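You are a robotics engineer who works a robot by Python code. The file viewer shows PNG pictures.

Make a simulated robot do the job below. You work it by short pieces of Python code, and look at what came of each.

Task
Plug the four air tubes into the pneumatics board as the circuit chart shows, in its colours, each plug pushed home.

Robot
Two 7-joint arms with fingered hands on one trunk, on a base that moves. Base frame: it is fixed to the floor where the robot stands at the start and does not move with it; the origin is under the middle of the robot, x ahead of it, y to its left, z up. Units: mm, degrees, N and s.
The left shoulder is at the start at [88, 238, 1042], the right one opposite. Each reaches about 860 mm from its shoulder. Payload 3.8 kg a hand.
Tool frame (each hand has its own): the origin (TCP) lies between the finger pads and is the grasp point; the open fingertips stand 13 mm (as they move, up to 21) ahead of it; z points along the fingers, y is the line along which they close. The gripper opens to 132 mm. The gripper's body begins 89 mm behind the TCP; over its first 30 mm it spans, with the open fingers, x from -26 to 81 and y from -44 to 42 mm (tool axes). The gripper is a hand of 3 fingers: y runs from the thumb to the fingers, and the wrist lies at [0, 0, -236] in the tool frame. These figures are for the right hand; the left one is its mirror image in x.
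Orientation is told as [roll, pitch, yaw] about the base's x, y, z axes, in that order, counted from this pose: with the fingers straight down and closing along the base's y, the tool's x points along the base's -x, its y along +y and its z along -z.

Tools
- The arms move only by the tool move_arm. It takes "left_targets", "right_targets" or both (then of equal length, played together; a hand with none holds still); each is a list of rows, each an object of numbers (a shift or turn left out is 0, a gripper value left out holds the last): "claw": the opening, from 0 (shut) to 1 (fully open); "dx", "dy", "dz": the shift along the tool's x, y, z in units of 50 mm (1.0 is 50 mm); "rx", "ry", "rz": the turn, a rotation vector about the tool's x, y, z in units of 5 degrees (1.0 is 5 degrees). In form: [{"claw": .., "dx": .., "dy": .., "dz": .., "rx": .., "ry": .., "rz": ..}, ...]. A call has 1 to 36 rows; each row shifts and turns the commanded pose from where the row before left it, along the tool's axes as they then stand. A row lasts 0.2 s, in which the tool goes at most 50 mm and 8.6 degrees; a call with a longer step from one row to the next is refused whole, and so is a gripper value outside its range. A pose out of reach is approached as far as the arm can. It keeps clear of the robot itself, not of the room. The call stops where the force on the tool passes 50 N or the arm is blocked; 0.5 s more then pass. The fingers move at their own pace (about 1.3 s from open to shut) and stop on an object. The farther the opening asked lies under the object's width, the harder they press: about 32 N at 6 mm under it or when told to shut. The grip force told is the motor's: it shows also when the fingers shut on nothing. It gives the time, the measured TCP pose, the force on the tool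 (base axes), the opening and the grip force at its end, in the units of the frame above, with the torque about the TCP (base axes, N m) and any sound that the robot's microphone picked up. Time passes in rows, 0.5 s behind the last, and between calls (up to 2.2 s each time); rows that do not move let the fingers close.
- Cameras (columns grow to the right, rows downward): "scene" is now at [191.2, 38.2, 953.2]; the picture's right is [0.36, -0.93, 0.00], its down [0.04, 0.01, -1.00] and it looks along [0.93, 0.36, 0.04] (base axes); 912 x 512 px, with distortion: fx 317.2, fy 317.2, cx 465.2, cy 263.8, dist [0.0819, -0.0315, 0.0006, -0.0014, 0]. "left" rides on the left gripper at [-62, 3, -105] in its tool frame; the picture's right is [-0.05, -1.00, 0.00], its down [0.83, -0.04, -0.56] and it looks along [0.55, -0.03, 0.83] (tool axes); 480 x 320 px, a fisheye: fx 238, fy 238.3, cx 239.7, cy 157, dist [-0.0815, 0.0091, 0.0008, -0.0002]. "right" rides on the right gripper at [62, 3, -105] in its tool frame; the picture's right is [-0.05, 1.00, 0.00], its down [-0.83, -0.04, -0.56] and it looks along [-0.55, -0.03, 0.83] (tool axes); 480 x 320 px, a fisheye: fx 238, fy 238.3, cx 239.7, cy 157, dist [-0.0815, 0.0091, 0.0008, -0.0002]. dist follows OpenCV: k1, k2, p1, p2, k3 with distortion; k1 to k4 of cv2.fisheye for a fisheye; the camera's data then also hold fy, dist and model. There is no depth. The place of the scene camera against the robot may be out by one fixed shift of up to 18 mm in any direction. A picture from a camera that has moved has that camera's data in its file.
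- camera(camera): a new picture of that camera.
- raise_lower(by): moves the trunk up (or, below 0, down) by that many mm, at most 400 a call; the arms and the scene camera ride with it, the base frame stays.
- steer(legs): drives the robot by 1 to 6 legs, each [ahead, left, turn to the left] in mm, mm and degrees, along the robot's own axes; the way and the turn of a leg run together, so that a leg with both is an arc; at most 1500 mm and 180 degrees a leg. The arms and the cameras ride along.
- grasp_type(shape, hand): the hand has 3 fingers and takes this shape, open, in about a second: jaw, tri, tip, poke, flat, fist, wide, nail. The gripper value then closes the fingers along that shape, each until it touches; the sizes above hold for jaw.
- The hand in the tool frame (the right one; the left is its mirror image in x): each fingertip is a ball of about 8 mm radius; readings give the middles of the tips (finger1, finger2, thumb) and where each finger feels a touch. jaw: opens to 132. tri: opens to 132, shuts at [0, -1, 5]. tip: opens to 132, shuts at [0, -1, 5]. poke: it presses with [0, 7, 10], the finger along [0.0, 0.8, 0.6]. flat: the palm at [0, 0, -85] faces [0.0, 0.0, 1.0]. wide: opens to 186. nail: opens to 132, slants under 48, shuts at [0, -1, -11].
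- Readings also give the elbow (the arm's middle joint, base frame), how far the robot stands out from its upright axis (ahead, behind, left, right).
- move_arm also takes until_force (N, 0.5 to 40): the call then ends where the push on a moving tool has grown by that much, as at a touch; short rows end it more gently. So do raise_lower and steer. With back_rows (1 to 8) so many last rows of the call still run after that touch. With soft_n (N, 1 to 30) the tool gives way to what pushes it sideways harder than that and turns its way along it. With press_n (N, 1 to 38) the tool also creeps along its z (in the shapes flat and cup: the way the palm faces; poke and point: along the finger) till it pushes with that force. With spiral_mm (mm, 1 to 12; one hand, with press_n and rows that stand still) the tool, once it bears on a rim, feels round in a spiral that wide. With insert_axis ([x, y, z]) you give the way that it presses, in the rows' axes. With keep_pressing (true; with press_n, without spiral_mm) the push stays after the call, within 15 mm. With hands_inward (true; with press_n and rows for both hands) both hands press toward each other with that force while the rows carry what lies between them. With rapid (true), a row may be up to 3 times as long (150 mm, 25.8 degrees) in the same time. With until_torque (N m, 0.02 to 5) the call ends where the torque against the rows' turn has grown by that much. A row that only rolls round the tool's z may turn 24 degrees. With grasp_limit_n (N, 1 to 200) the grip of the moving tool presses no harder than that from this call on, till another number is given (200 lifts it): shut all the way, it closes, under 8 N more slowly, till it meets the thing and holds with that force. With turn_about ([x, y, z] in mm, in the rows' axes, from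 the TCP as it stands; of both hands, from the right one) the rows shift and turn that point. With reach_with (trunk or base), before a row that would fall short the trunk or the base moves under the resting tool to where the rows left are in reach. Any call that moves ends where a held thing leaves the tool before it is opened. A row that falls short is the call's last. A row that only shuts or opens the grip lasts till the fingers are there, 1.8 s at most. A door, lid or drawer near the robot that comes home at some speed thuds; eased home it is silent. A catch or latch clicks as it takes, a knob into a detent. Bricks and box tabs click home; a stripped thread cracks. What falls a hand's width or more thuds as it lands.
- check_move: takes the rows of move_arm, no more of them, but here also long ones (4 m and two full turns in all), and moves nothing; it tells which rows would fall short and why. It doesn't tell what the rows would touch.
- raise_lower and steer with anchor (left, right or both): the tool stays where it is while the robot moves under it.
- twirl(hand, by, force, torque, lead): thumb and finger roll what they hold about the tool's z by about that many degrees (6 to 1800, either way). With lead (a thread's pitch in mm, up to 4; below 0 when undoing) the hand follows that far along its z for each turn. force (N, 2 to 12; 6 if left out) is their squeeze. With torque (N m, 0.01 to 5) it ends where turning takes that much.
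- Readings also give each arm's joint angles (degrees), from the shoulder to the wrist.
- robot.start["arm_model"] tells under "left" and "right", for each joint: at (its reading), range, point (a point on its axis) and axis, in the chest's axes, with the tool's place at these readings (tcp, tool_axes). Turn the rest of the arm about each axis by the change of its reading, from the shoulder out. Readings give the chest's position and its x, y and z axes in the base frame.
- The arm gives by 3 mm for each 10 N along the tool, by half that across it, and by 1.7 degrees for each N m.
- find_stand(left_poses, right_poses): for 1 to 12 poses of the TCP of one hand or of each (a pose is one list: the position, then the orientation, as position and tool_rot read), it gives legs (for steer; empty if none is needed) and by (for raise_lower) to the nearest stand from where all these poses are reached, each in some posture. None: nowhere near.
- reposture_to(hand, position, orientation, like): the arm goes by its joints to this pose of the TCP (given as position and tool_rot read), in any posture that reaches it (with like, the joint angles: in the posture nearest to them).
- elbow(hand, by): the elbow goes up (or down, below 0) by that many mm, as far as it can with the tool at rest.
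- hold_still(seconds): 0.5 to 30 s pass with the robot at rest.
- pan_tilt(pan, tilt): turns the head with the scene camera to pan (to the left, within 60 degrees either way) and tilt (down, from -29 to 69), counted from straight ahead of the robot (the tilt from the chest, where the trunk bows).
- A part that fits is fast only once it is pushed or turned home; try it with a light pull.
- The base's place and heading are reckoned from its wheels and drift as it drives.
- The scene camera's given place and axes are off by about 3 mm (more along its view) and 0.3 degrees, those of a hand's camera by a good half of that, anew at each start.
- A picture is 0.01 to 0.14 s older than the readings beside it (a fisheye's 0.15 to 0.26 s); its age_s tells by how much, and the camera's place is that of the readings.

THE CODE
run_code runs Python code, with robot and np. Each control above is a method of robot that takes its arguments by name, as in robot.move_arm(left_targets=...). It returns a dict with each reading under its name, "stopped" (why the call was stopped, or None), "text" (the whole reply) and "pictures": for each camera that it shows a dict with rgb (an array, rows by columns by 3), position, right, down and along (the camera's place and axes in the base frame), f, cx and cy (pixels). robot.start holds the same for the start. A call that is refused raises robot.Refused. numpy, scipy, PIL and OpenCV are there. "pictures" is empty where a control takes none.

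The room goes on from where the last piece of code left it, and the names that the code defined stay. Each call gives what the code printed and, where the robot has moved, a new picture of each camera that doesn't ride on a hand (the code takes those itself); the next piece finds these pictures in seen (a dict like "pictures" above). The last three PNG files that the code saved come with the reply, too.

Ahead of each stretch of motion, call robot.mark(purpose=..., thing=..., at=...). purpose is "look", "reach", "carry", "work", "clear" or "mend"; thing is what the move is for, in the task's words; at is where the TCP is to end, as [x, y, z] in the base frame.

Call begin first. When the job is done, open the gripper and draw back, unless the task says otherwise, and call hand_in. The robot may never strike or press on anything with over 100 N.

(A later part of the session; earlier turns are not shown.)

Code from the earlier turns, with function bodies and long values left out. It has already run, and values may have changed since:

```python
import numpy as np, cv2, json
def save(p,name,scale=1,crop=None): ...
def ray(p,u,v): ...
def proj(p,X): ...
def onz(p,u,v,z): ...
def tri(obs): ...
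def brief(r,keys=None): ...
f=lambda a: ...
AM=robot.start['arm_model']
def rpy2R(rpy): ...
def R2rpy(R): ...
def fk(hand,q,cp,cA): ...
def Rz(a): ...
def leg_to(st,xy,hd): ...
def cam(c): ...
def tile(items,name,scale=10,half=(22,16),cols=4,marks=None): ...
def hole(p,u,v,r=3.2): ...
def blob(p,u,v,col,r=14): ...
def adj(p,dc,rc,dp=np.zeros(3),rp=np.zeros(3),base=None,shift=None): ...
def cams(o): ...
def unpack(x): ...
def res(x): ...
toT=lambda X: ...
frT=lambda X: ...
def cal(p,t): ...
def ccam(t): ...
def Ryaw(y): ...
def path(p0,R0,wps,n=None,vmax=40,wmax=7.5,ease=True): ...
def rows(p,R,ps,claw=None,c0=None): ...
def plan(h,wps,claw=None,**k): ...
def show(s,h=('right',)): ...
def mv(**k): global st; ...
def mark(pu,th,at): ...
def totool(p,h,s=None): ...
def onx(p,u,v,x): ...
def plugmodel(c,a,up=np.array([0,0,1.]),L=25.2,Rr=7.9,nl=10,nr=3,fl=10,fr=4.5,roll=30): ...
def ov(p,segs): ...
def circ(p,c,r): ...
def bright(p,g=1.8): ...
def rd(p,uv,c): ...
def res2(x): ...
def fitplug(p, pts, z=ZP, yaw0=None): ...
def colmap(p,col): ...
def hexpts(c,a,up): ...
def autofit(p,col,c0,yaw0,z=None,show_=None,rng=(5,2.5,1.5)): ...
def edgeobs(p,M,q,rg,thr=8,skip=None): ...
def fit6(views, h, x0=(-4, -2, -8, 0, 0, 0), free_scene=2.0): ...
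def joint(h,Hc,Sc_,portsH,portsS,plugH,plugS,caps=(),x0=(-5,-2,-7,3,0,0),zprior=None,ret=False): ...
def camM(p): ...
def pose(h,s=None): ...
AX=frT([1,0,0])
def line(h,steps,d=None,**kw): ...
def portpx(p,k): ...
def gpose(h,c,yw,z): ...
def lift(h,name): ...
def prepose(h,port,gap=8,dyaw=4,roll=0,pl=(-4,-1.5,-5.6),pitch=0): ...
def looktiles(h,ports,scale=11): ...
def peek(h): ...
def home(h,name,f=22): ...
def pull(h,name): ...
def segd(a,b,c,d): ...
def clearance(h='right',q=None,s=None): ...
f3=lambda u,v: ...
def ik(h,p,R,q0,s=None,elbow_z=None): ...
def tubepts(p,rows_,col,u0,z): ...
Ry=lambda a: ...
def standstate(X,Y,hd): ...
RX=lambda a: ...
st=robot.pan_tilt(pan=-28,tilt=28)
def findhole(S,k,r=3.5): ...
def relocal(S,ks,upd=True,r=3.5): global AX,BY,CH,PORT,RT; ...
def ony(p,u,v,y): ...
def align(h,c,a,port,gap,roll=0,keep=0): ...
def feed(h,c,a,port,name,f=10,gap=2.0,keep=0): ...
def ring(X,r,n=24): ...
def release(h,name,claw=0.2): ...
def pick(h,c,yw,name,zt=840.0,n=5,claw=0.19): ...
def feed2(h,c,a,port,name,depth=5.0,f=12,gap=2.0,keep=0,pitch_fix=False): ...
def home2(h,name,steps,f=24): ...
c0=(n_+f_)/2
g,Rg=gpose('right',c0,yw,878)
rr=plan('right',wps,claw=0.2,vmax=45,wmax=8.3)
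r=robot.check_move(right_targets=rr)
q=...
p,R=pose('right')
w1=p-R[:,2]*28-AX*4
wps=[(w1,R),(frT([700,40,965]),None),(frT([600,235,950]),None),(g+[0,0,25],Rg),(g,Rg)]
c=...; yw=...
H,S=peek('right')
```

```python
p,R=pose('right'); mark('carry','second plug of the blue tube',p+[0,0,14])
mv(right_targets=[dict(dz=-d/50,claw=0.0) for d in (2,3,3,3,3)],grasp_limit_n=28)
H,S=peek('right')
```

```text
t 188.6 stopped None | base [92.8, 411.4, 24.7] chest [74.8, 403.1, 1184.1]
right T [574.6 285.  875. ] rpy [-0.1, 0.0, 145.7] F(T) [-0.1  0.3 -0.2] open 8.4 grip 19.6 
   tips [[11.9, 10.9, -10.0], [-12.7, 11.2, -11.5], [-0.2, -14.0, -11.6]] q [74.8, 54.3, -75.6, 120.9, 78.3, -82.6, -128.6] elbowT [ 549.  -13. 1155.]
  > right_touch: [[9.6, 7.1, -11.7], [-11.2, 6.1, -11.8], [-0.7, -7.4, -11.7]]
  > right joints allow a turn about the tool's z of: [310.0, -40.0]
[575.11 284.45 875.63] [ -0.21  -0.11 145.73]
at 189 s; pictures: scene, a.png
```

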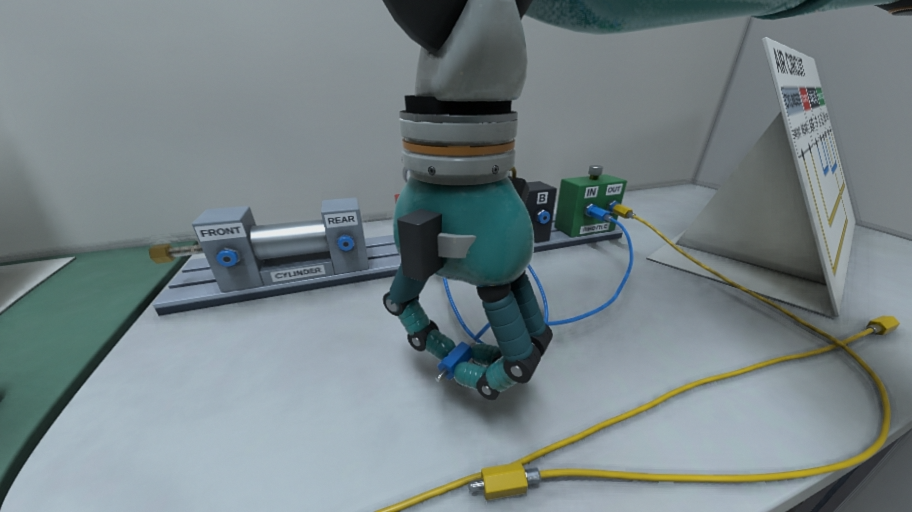

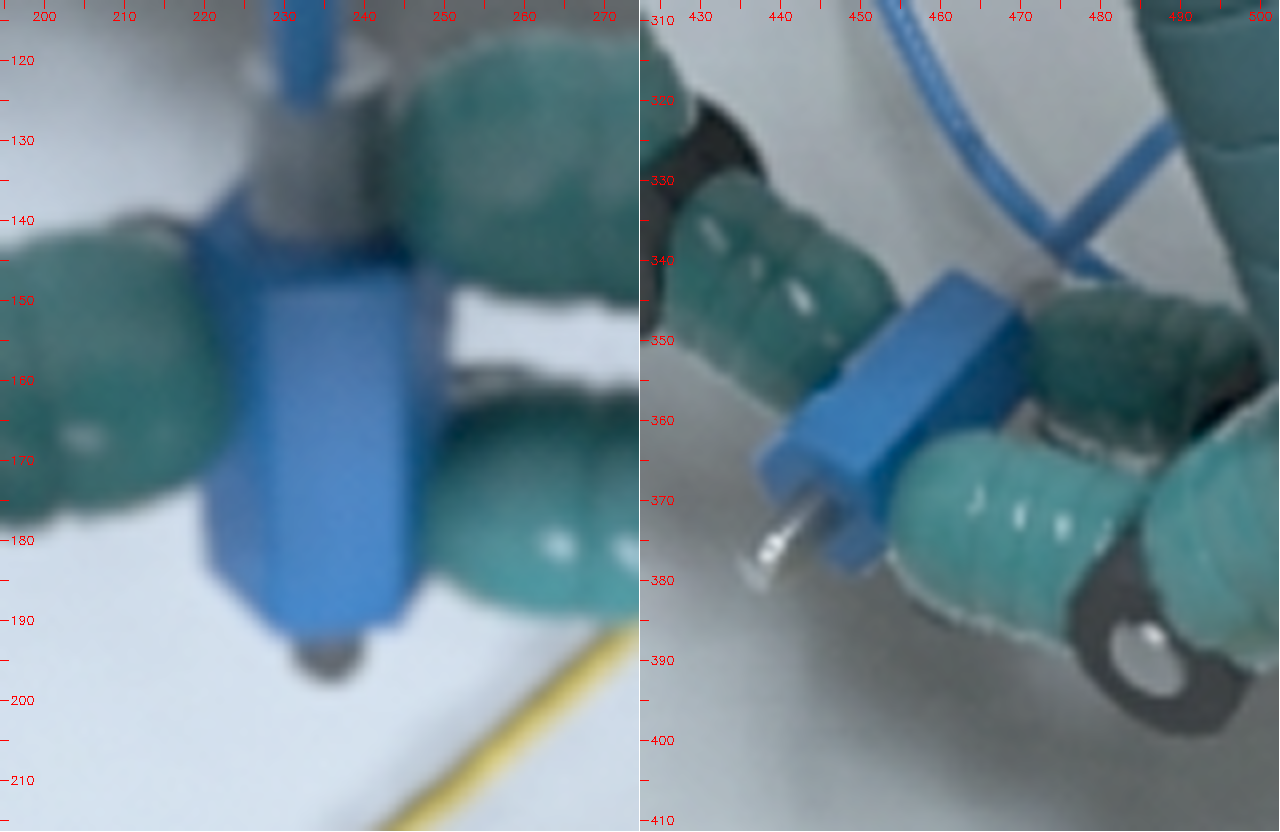

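```python
g,Rg=prepose('right','A',gap=8,dyaw=1,roll=21,pl=(-4.5,-0.8,-11.7),pitch=0)
p,R=pose('right')
wps=[(frT([580,262,912]),None),(frT([615,185,930]),None),(g-AX*45+[0,0,10],Rg),(g,Rg)]
rr=plan('right',wps,claw=0.0,vmax=35,wmax=8.0); print(len(rr))
r=robot.check_move(right_targets=rr); print(r['text'][:300])
q=np.array(st['right_joint angles'])
for (pp,RR) in path(p,R,wps,vmax=35,wmax=8.0)+[(g+AX*20,Rg)]:
    q,e=ik('right',pp,RR,q); print(toT(pp).round(),R2rpy(RR).round(),q.round(),round(e,1),clearance('right',q))
```

```text
20
every row is in reach
right fingertips at the last pose, as now bent (base frame): [[664.0, 343.0, 901.0], [687.0, 350.0, 901.0], [682.0, 324.0, 893.0]]
[575. 282. 881.] [  0.  -1. 143.] [  75.   55.  -75.  121.   80.  -83. -127.] 0.0 (array([153., 153., 365.]), array([ 261.,  135., 1194.]), array([ 546.,  -14., 1158.]), array([ 577.,  281., 1117.]))
[576. 278. 892.] [  1.  -2. 137.] [  75.   57.  -73.  121.   82.  -83. -123.] 0.0 (array([155., 155., 357.]), array([ 261.,  135., 1194.]), array([ 543.,  -21., 1164.]), array([ 582.,  273., 1128.]))
[578. 270. 904.] [  2.  -3. 130.] [  75.   59.  -71.  121.   86.  -83. -118.] 0.0 (array([159., 159., 345.]), array([ 261.,  135., 1194.]), array([ 538.,  -31., 1171.]), array([ 588.,  262., 1140.]))
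[580. 262. 912.] [  3.  -4. 122.] [  75.   62.  -70.  121.   88.  -83. -113.] 0.0 (array([165., 164., 332.]), array([ 261.,  135., 1194.]), array([ 532.,  -42., 1176.]), array([ 595.,  249., 1148.]))
[583. 251. 917.] [  4.  -5. 115.] [  74.   64.  -69.  121.   90.  -82. -109.] 0.0 (array([172., 169., 316.]), array([ 261.,  135., 1194.]), array([ 524.,  -54., 1179.]), array([ 602.,  233., 1152.]))
[587. 238. 921.] [  5.  -6. 107.] [  73.   67.  -68.  120.   92.  -81. -105.] 0.0 (array([182., 173., 297.]), array([ 261.,  135., 1194.]), array([ 514.,  -67., 1184.]), array([ 609.,  215., 1155.]))
[592. 224. 925.] [ 7. -6. 99.] [  72.   70.  -67.  120.   94.  -79. -101.] 0.0 (array([194., 175., 277.]), array([ 260.,  135., 1193.]), array([ 503.,  -80., 1189.]), array([ 617.,  195., 1158.]))
[599. 210. 927.] [ 8. -7. 92.] [ 71.  73. -66. 119.  96. -78. -98.] 0.0 (array([206., 174., 256.]), array([ 260.,  134., 1193.]), array([ 492.,  -92., 1193.]), array([ 624.,  175., 1160.]))
[606. 197. 929.] [10. -7. 84.] [ 70.  75. -66. 117.  98. -77. -94.] 0.0 (array([217., 171., 237.]), array([ 260.,  134., 1193.]), array([ 483., -101., 1197.]), array([ 632.,  156., 1160.]))
[614. 186. 930.] [11. -7. 76.] [ 69.  77. -65. 115. 100. -76. -91.] 0.0 (array([226., 165., 220.]), array([ 260.,  134., 1192.]), array([ 475., -108., 1199.]), array([ 640.,  139., 1160.]))
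[623. 178. 929.] [13. -7. 69.] [ 68.  78. -65. 114. 101. -74. -87.] 0.0 (array([231., 158., 204.]), array([ 260.,  134., 1192.]), array([ 470., -112., 1200.]), array([ 648.,  125., 1158.]))
[633. 170. 927.] [14. -6. 61.] [ 67.  79. -65. 111. 103. -73. -83.] 0.0 (array([236., 149., 189.]), array([ 260.,  134., 1192.]), array([ 466., -116., 1200.]), array([ 656.,  110., 1154.]))
[644. 162. 923.] [16. -6. 53.] [ 66.  80. -65. 109. 104. -71. -79.] 0.0 (array([238., 139., 173.]), array([ 260.,  134., 1192.]), array([ 463., -118., 1199.]), array([ 665.,   97., 1149.]))
[655. 154. 918.] [17. -5. 46.] [ 66.  80. -65. 106. 104. -70. -74.] 0.0 (array([240., 127., 159.]), array([ 260.,  134., 1191.]), array([ 461., -120., 1197.]), array([ 673.,   84., 1143.]))
[667. 147. 913.] [18. -4. 38.] [ 65.  80. -66. 104. 105. -68. -70.] 0.0 (array([239., 116., 146.]), array([ 259.,  134., 1191.]), array([ 460., -121., 1195.]), array([ 681.,   72., 1136.]))
[680. 140. 907.] [20. -3. 30.] [ 64.  80. -66. 101. 106. -67. -65.] 0.0 (array([238., 105., 134.]), array([ 259.,  134., 1191.]), array([ 460., -121., 1192.]), array([ 689.,   61., 1130.]))
[692. 135. 903.] [20. -1. 23.] [ 64.  79. -66.  99. 106. -65. -60.] 0.0 (array([236.,  96., 126.]), array([ 259.,  134., 1191.]), array([ 461., -120., 1190.]), array([ 696.,   52., 1124.]))
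[711. 130. 898.] [21. -0. 17.] [ 64.  77. -66.  94. 107. -65. -58.] 0.0 (array([227.,  85., 121.]), array([ 259.,  134., 1191.]), array([ 467., -115., 1184.]), array([ 711.,   45., 1118.]))
[735. 131. 892.] [21. -0. 17.] [ 65.  74. -67.  87. 107. -67. -61.] 0.0 (array([208.,  78., 130.]), array([ 259.,  134., 1191.]), array([ 482., -101., 1175.]), array([ 735.,   46., 1113.]))
[747. 132. 890.] [21. -0. 17.] [ 66.  72. -67.  84. 107. -67. -62.] 0.0 (array([198.,  76., 137.]), array([ 260.,  134., 1191.]), array([ 490.,  -93., 1171.]), array([ 747.,   47., 1111.]))
[767. 132. 890.] [21. -0. 17.] [ 67.  68. -67.  78. 108. -69. -65.] 0.0 (array([185.,  74., 148.]), array([ 260.,  134., 1192.]), array([ 502.,  -80., 1166.]), array([ 767.,   47., 1111.]))
at 189 s; pictures: scene
```

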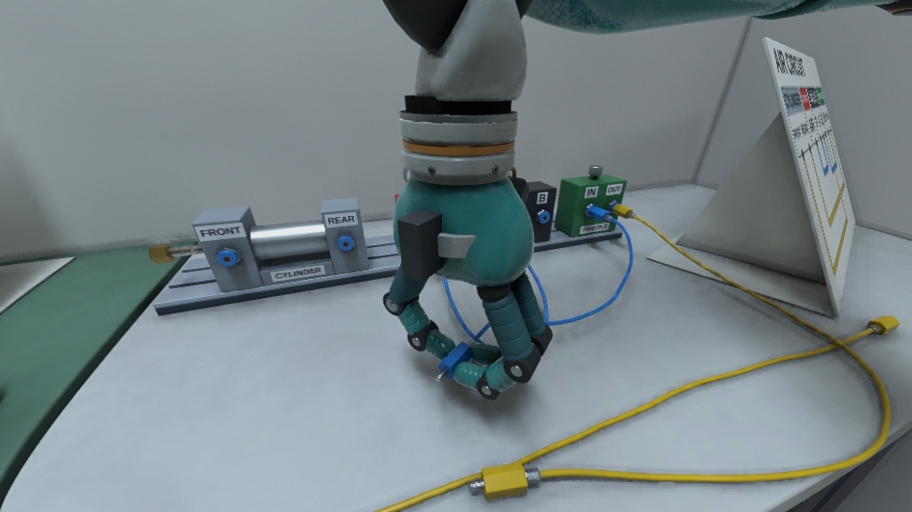

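```python
mark('carry','blue plug to port A',g)
mv(right_targets=rr)
print(clearance())
Ri,Si=looktiles('right',['A','B','IN'])
```

```text
t 193.0 stopped None | base [92.8, 411.4, 24.7] chest [74.6, 403.1, 1184.3]
right T [745.  133.5 888.4] rpy [20.7, -0.2, 17.9] F(T) [-0.4  0.   0.7] open 8.4 grip 19.6 
   tips [[11.9, 10.9, -10.0], [-12.7, 11.2, -11.5], [-0.2, -14.0, -11.6]] q [65.0, 70.7, -65.2, 83.7, 106.0, -68.4, -61.8] elbowT [ 487.  -92. 1167.]
  > right_touch: [[7.6, 7.4, -12.3], [-11.3, 6.0, -12.2], [-0.4, -8.2, -13.0]]
  > right joints allow a turn about the tool's z of: [240.0, -110.0]
(array([195.,  78., 140.]), array([ 259.,  134., 1191.]), array([ 491.,  -91., 1166.]), array([ 747.,   51., 1110.]))
[746.99 132.8  890.28] [20.58 -0.31 17.89]
at 193 s; pictures: scene, a.png, r.png, b.png
```

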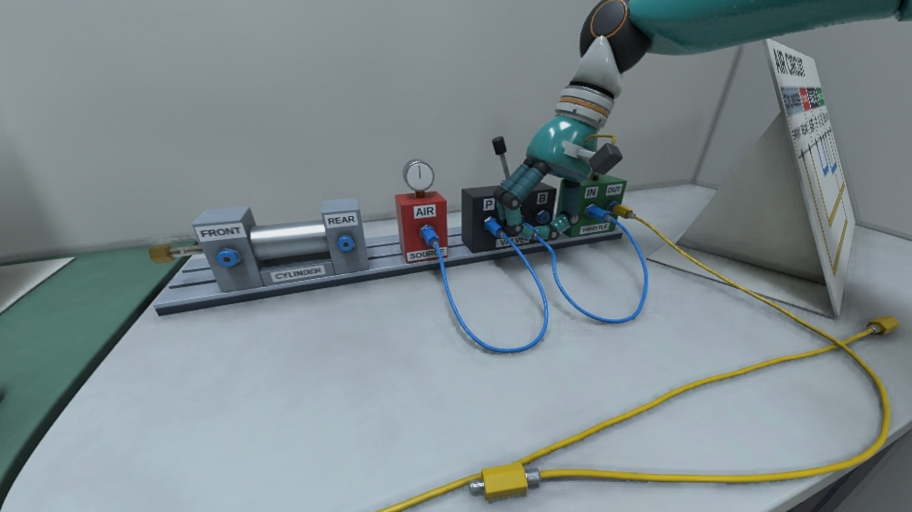

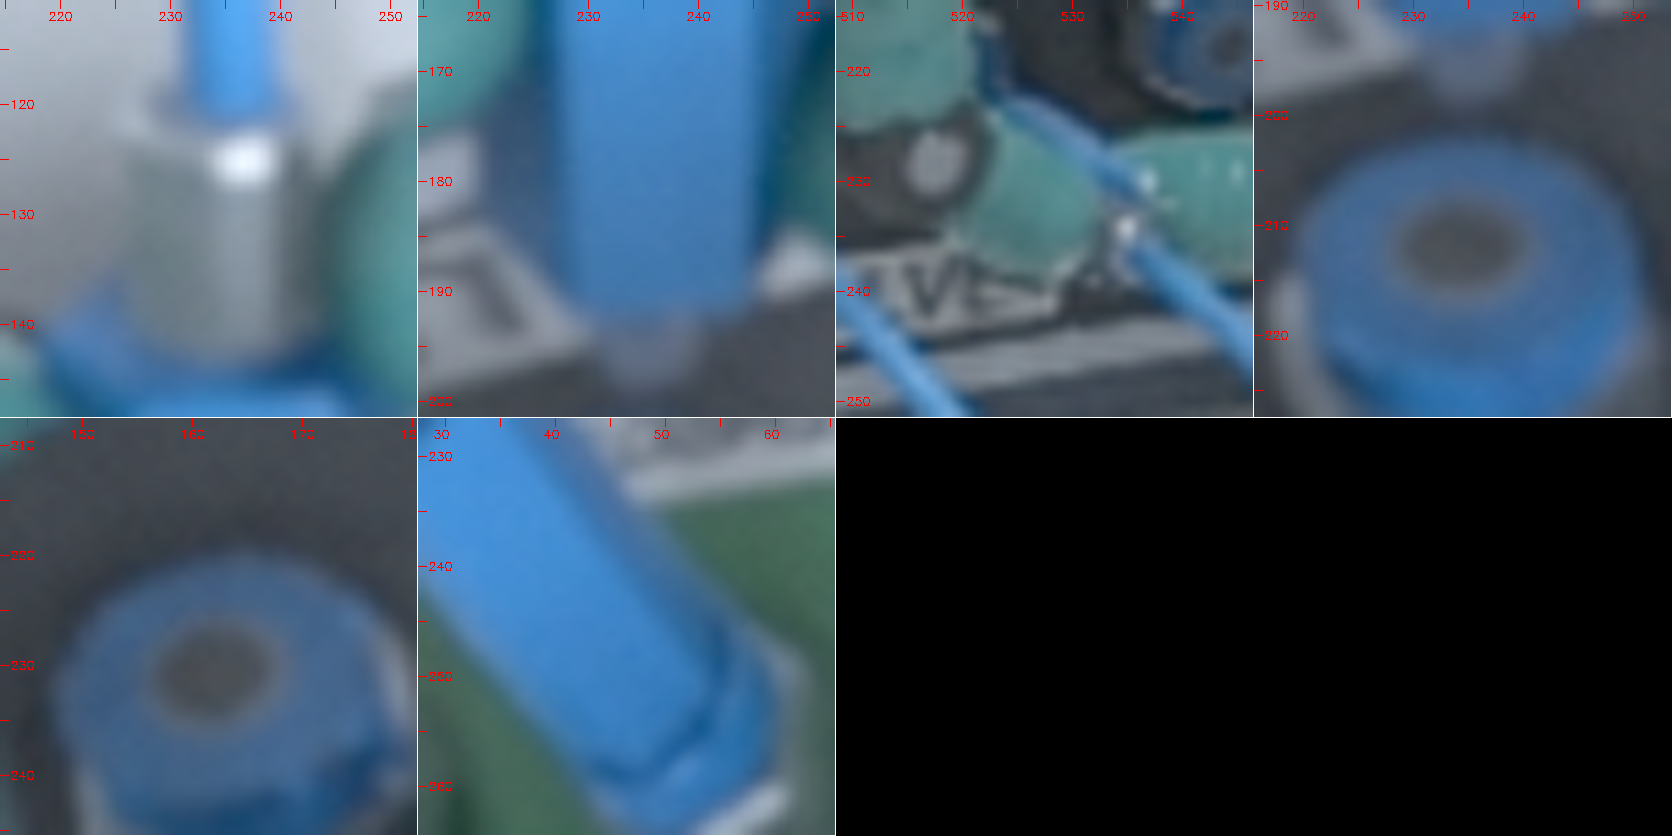

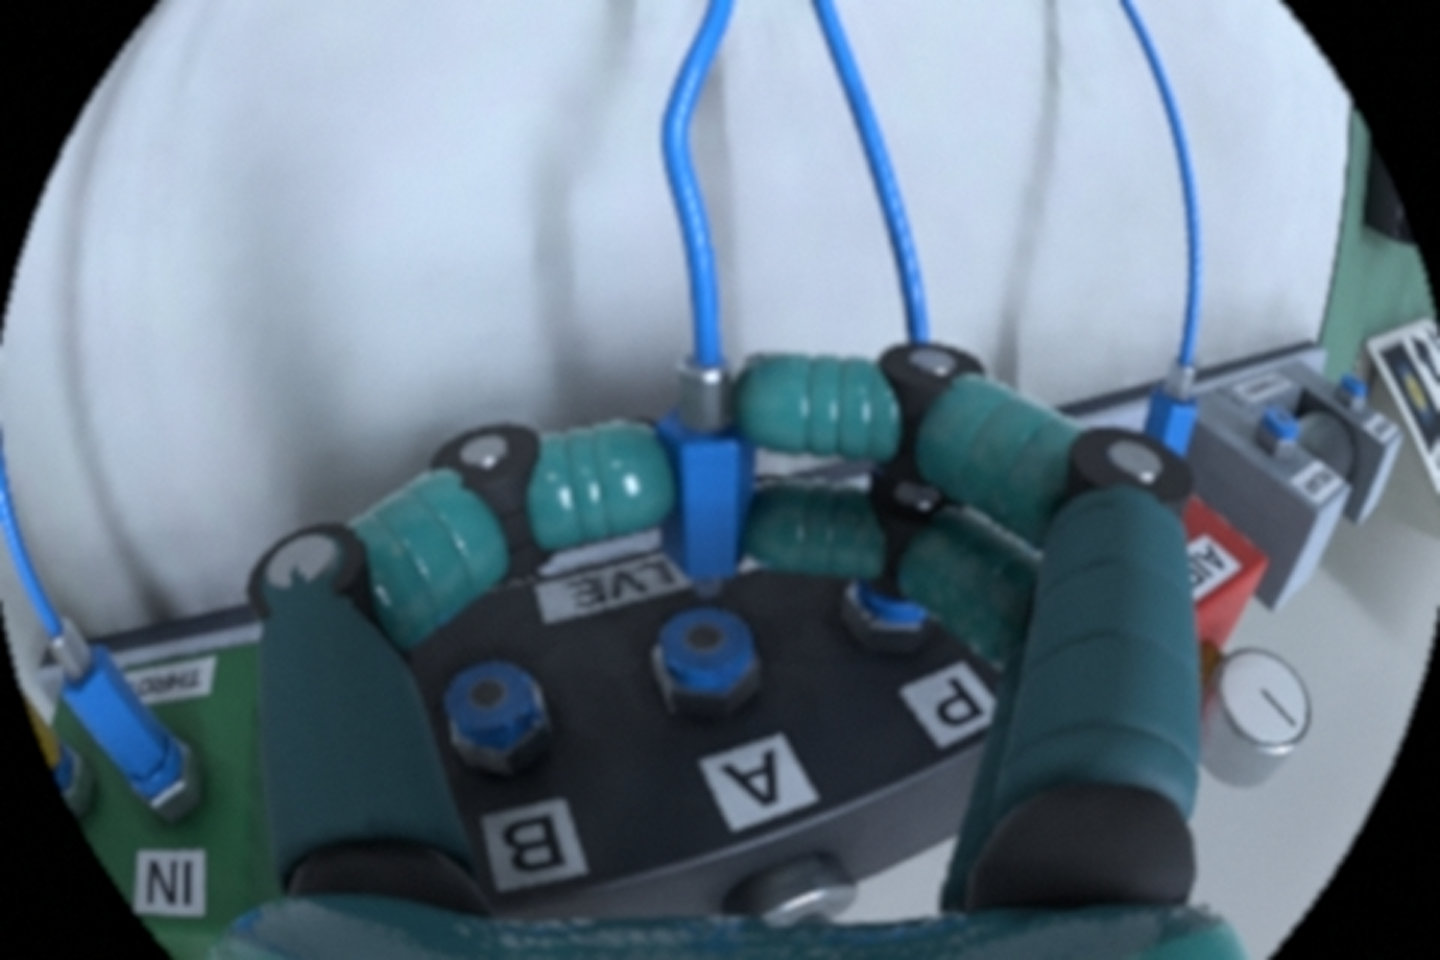

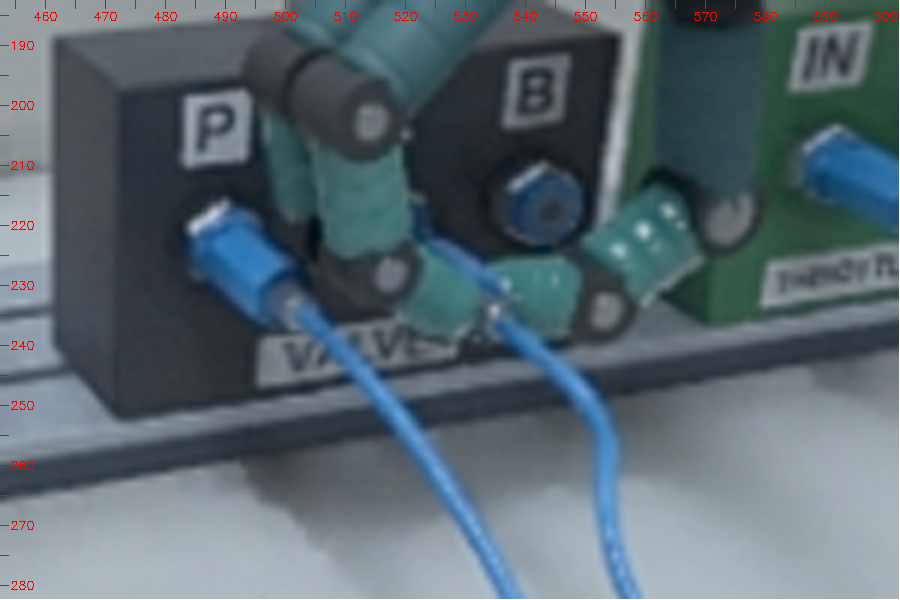

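```python
tile([(bright(Ri,1.3),235,165),(bright(Si,1.5),531,229)],'a.png',12,(28,42),2)
tile([(bright(Ri,1.5),309.7,120),(bright(Ri,1.5),377.5,152.7),(bright(Ri,1.5),161.3,150.3),(bright(Ri,1.5),99,185),(bright(Si,1.7),517,228),(bright(Si,1.7),514,203),(bright(Si,1.7),553,234),(bright(Si,1.7),573,219)],'b.png',12,(15,15),4)
print({k:findhole(Si,k) for k in ('FRONT','REAR','B')})
```

```text
{'FRONT': (np.float64(226.44933825124758), np.float64(259.1735734432632)), 'REAR': (np.float64(345.45520110957005), np.float64(244.097919556172)), 'B': (np.float64(562.5833333333334), np.float64(227.16666666666666))}
at 193 s; pictures: a.png, b.png
```

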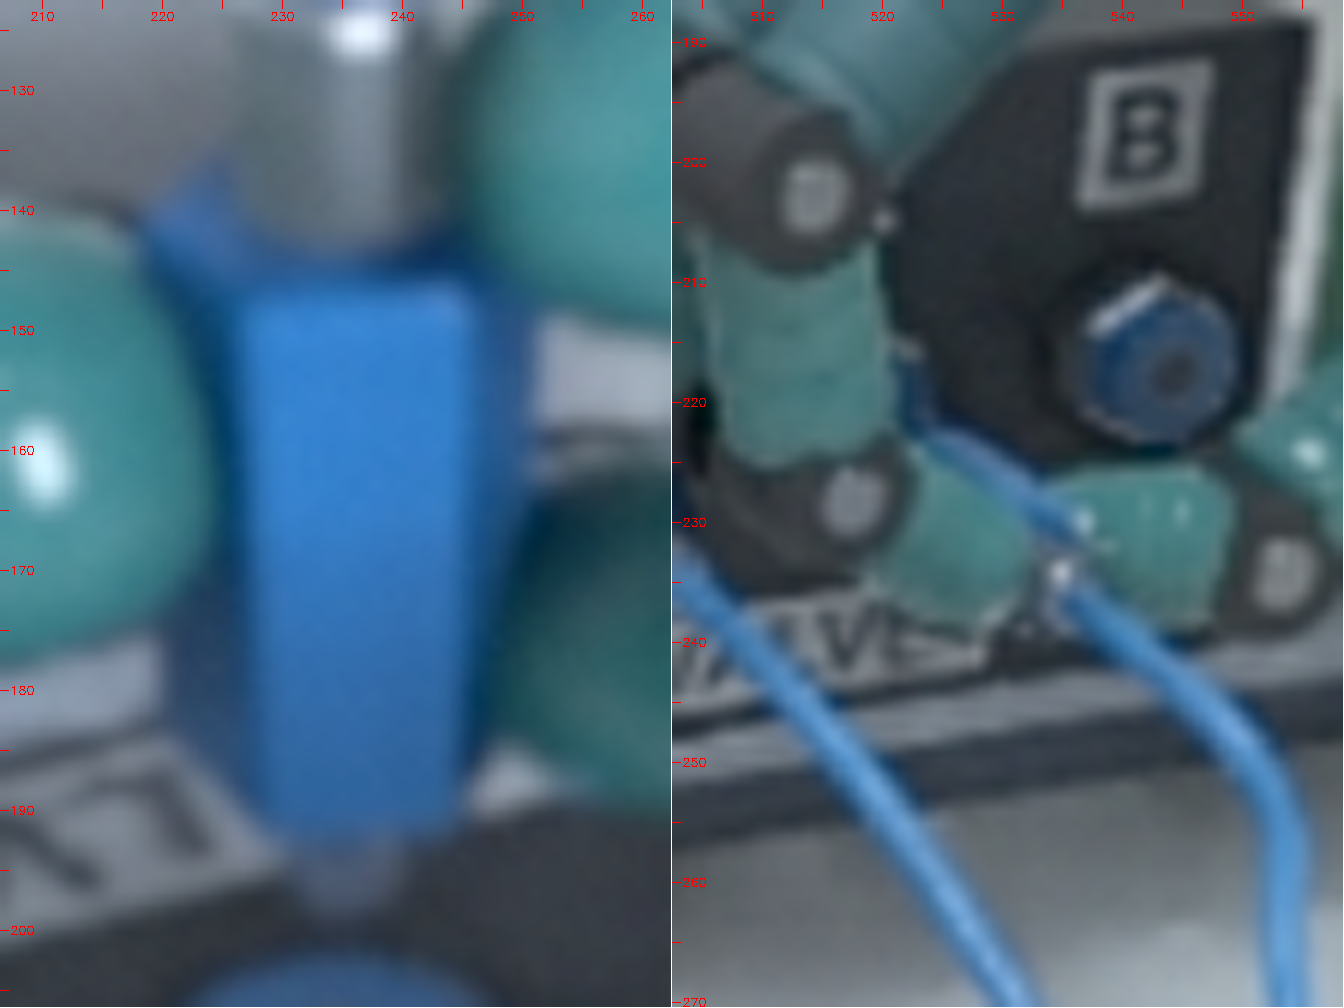

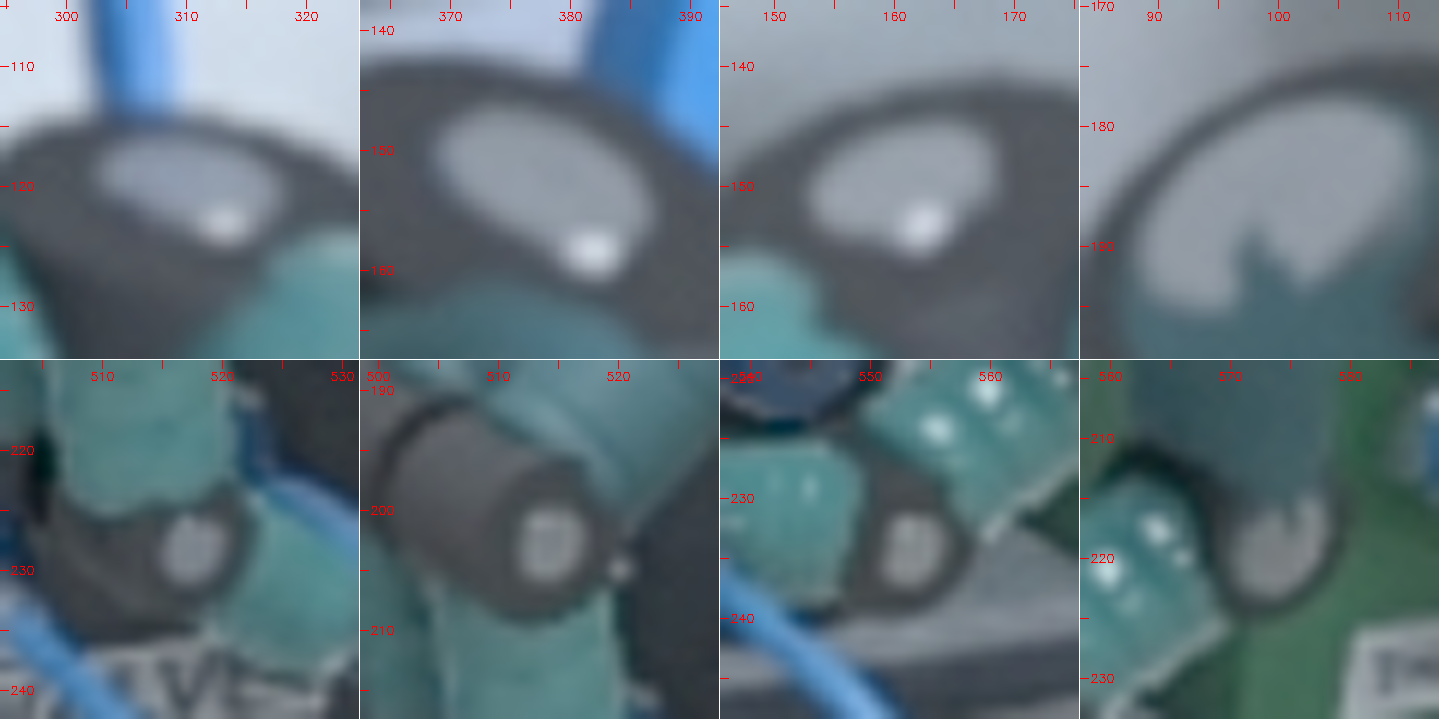

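```python
pS={k:findhole(Si,k) for k in ('FRONT','REAR')}; pS['B']=(544.4,217.6)
c,a,PN,x=joint('right',Ri,Si,{'A':(234.3,212.3),'B':(161.9,230.6)},pS,
 {(1,60):(244.8,191.5),(1,120):(228.3,192.7),(1,180):(220,183.5),(-1,60):(245.5,145.8),(-1,120):(226.5,146.8),(-1,180):(217.7,141),'fer':(234.8,120.3)},
 {'fer':(535.3,235.5),(1,120):(526.5,222.3)},
 caps=[((310,119.9),(517.5,228.2)),((377.8,153),(514.2,202.8)),((160.8,150.1),(553.4,234.3))],x0=(-4,-1,-12,2,0,0),zprior=(-12.5,1.2))
print(toT(PN['A']), toT(c+a*22.5)-toT(PN['A']))
```

```text
cost 8.8 n 55 plug(tool) [ -2.46  -0.01 -12.46   3.03  -1.46   4.86] sd [0.61 0.17 0.74 0.45 1.   1.6 ] 
 board [ 0.39 -1.08  2.1   0.29] [0.98 0.71 0.88 0.32] scene [-0.79 -2.04  1.62  0.05 -0.08 -0.02] scale,fer [-0.3   9.09]
 plug T [749.49 128.48 901.95] axis T [ 1.   -0.03  0.02] yaw -2.0 pitch 0.9
 caps tool [array([ 20.4,  33.1, -16.3]), array([ 21. ,  52.2, -44.5]), array([  9.8, -33. , -17.8])]
[781.85 126.18 902.81] [-9.87  1.52 -0.51]
at 193 s; pictures: none, as the robot has not moved
```

```python
feed2('right',c,a,PN['A'],'blue plug into A')
H,S=peek('right'); print(clearance())
```

```text
[754.7  130.42 891.14] [20.58 -0.31 19.85]
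t 195.2 stopped None | base [92.8, 411.4, 24.7] chest [72.9, 400.9, 1185.2]
right T [756.9 130.7 888.8] rpy [20.6, -0.3, 19.7] F(T) [-8.4  1.5  2.6] open 7.6 grip 27.9 
   tips [[11.9, 10.9, -10.0], [-12.1, 11.1, -12.0], [-0.1, -13.6, -14.1]] q [65.8, 68.5, -64.9, 79.1, 106.3, -70.4, -65.7] elbowT [ 496.  -86. 1164.]
  > left_mean force: [-0.34, 0.18, 0.02]
  > right_mean force: [-7.22, -1.41, 1.9]
  > right_touch: [[9.1, 7.6, -12.6], [-11.2, 6.4, -11.4], [-0.3, -6.4, -12.4]]
  > right joints allow a turn about the tool's z of: [260.0, -100.0]
[757.44 130.6  888.84] [20.54 -0.38 19.64]
(array([189.,  75., 144.]), array([ 257.,  132., 1193.]), array([ 496.,  -84., 1164.]), array([ 760.,   48., 1111.]))
at 195 s; pictures: scene, a.png
```

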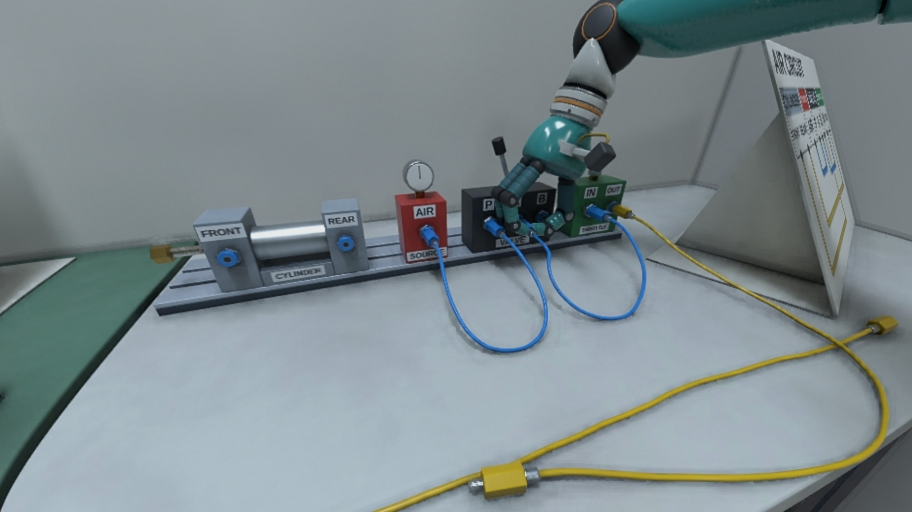

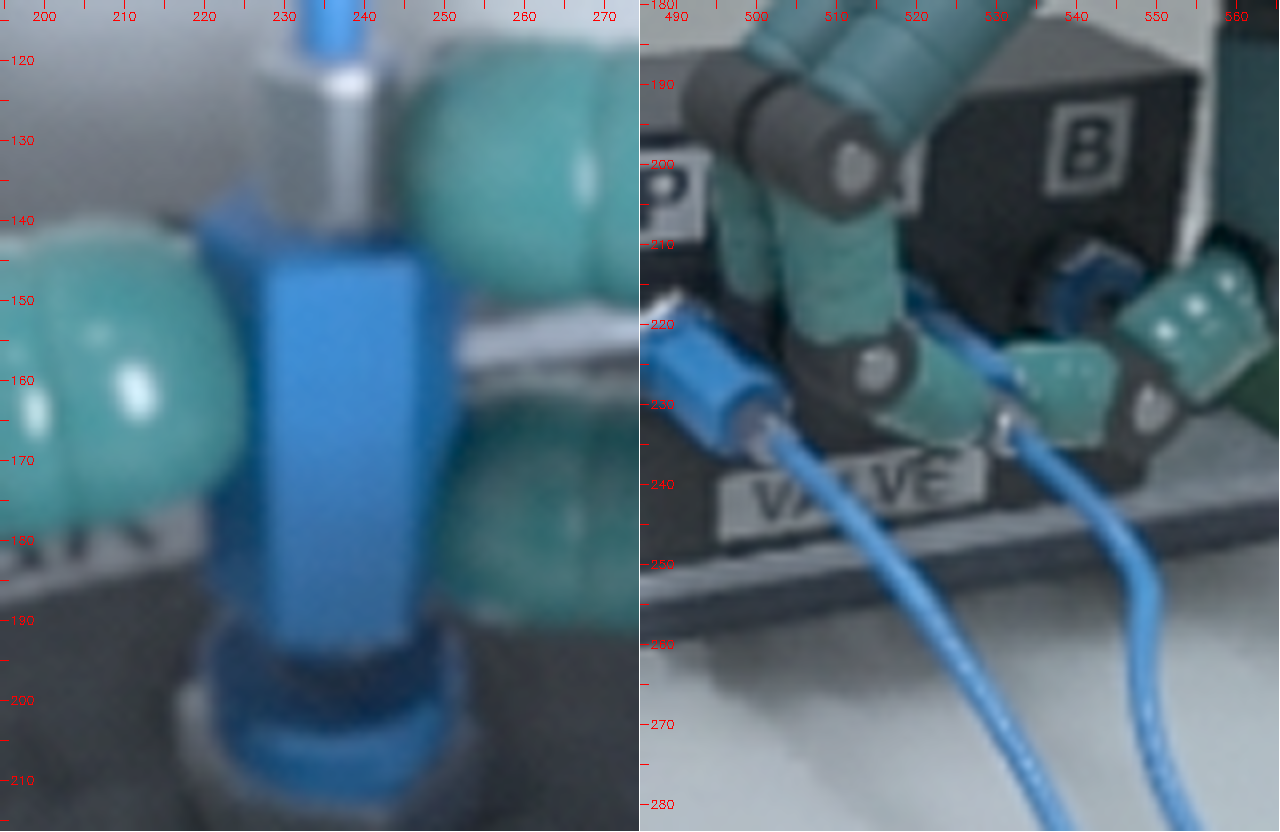

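```python
tile([(bright(H,1.5),235,165),(bright(H,1.6),235,197),(bright(H,1.6),160,212),(bright(S,1.7),528,228)],'a.png',11,(19,40),4)
tile([(bright(H,1.5),309.7,120),(bright(H,1.5),377.5,152.7),(bright(H,1.5),161.3,150.3),(bright(S,1.7),515,226),(bright(S,1.7),512,200),(bright(S,1.7),549,231)],'b.png',12,(15,15),3)
save(H,'r.png',3)
for k in 'AB': print(k,proj(H,PN[k]))
```

```text
A [236.86 199.32]
B [158.58 217.47]
at 195 s; pictures: a.png, b.png, r.png
```

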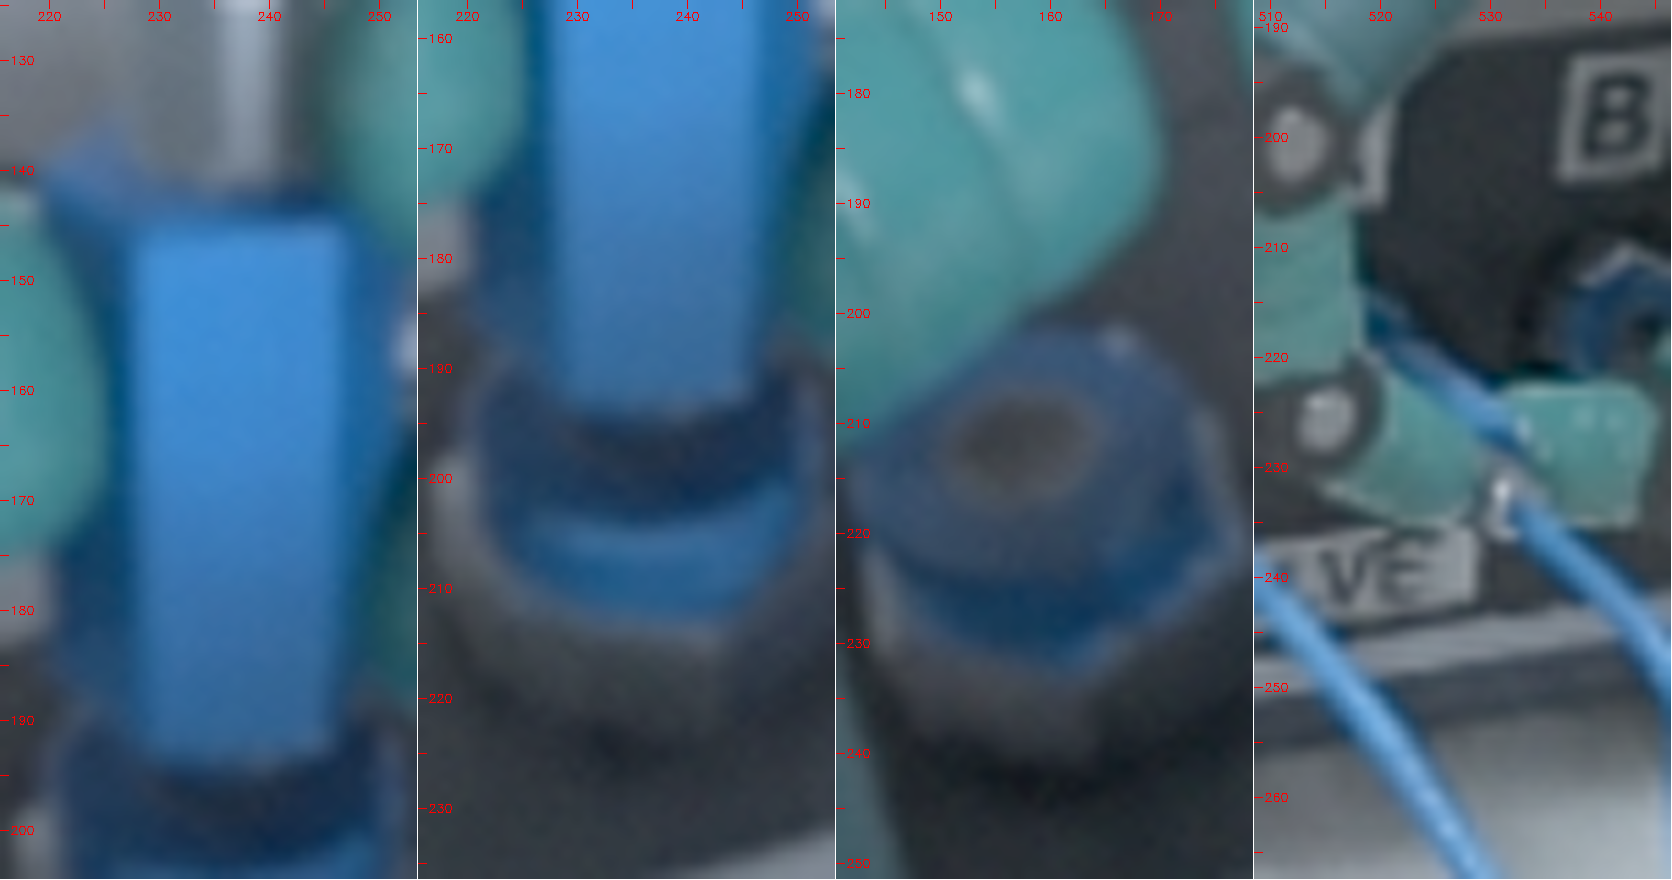

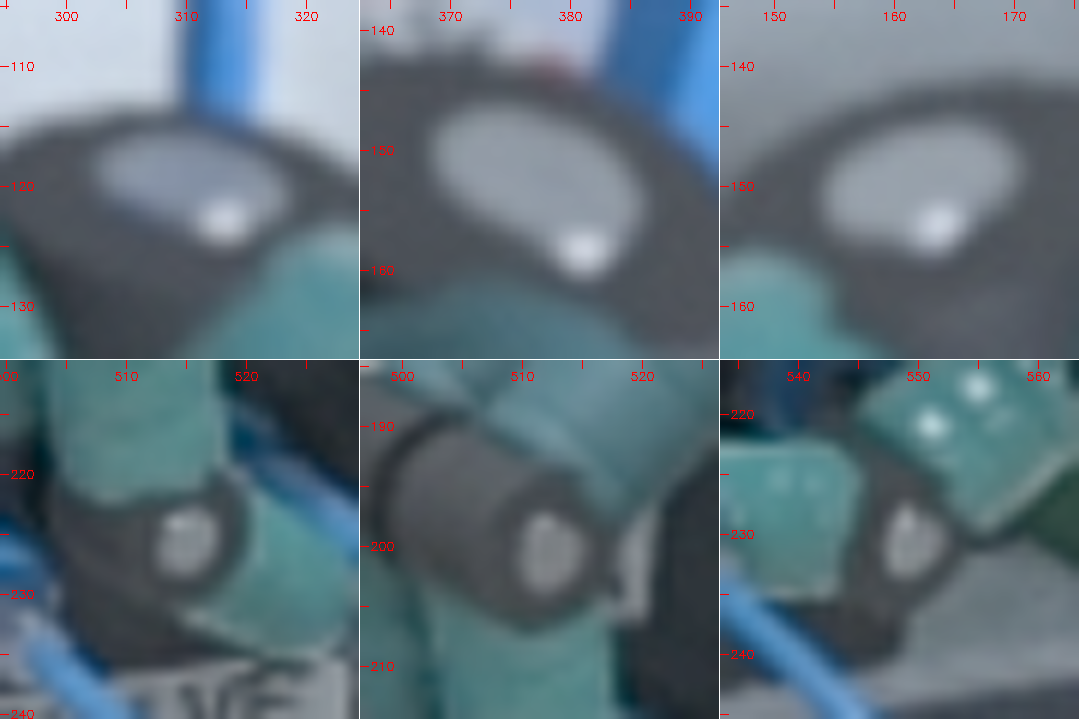

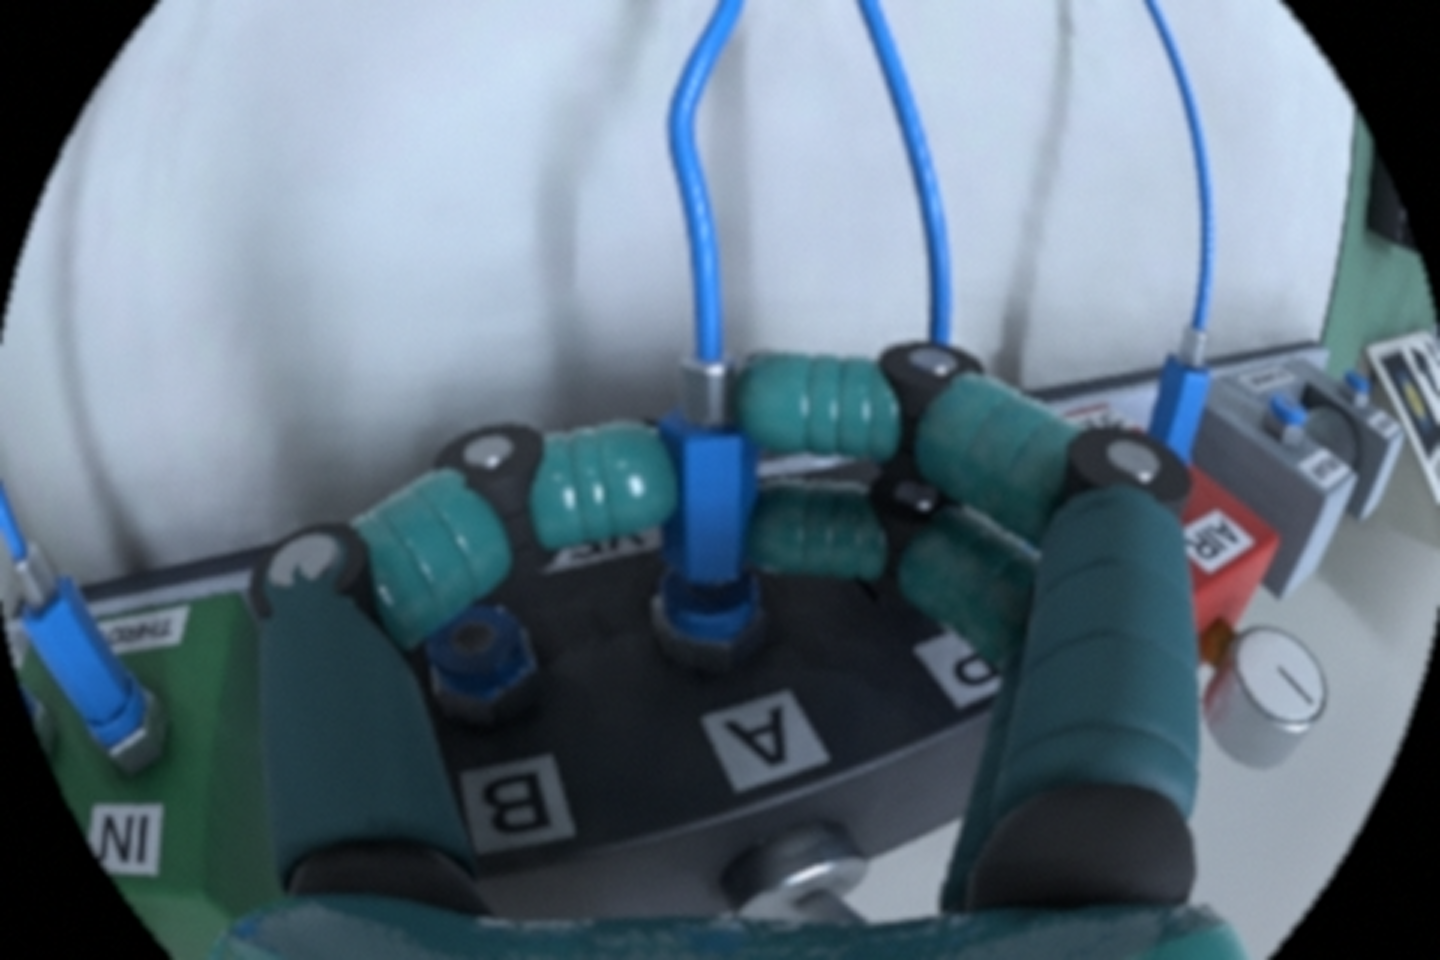

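```python
pS={k:findhole(S,k) for k in ('FRONT','REAR')}; print(pS)
c2,a2,PN2,x=joint('right',H,S,{'A':(235.6,193.3),'B':(157.2,212.1)},pS,
 {(1,60):(245.5,192.8),(1,120):(228.6,194.2),(1,180):(220.3,185),(-1,60):(246.5,144.8),(-1,120):(227.6,146),(-1,180):(218.7,140.5),'fer':(235.8,119.5)},
 {'fer':(531.7,233.5)},
 caps=[((310.3,119.8),(515,225.5)),((377.3,152.8),(512.3,200.4)),((162,150),(549.5,230.7))],x0=(-4,-1,-12,2,0,0),zprior=(-12.5,1.2))
print(toT(PN2['A']), toT(c2+a2*22.5)-toT(PN2['A']))
```

```text
{'FRONT': (np.float64(226.85510031516645), np.float64(259.2349142901069)), 'REAR': (np.float64(345.52543604651163), np.float64(244.19549418604652))}
cost 6.3 n 51 plug(tool) [ -2.96   0.23 -12.6    3.9   -5.85   5.69] sd [0.57 0.17 0.7  0.54 1.22 1.73] 
 board [-1.85 -1.68  0.23  0.19] [0.82 0.7  0.88 0.31] scene [-1.58 -1.81  0.18 -0.06 -0.01  0.01] scale,fer [-0.27  9.37]
 plug T [760.54 126.56 900.73] axis T [ 1.   -0.04  0.09] yaw -2.2 pitch 5.0
 caps tool [array([ 20.1,  33.5, -15.4]), array([ 20.9,  52.1, -44.2]), array([  9.8, -32.5, -17.8])]
[779.44 126.22 900.94] [ 3.49 -0.51  1.76]
at 195 s; pictures: none, as the robot has not moved
```

```python
def home3(h,name,steps,side=(0,0),f=24):
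    p,R=pose(h); mark('work',name,p+AX*5); rr=line(h,steps); v=R.T@frT([0,side[0],side[1]])/50/2
    for r in rr[:2]: r['dx']+=float(v[0]); r['dy']+=float(v[1]); r['dz']+=float(v[2])
    s=mv(**{h+'_targets':rr+[dict(),dict()]},until_force=f)
    return 'snap' in s['text']
ok=home3('right','blue plug into A',[1.5,1.5,2,2,1.5,1.5,1.5,1.0],side=(0.4,1.0))
print(ok); H,S=peek('right'); print(clearance())
```

```text
t 197.4 stopped None | base [92.7, 411.4, 24.7] chest [72.1, 400.6, 1185.0]
right T [762.6 130.  891.4] rpy [20.4, 0.0, 19.7] F(T) [-20.   -1.8   2.4] open 7.6 grip 28.3 
   tips [[11.9, 10.9, -10.0], [-12.1, 11.1, -12.0], [-0.1, -13.6, -14.1]] q [66.4, 67.1, -64.8, 76.3, 106.4, -71.7, -66.8] elbowT [ 502.  -79. 1160.]
  > left_mean force: [0.53, -0.02, 0.04]
  > right_mean force: [-18.86, -7.05, 2.78]
  > right_touch: [[9.0, 7.1, -11.9], [-10.1, 5.8, -12.5], [-0.2, -8.4, -12.4]]
  > right joints allow a turn about the tool's z of: [250.0, -100.0]
  > heard: snap
True
[763.82 130.75 890.1 ] [20.34 -0.09 19.71]
(array([184.,  74., 148.]), array([ 256.,  132., 1193.]), array([ 501.,  -78., 1162.]), array([ 767.,   48., 1111.]))
at 197 s; pictures: scene, a.png
```

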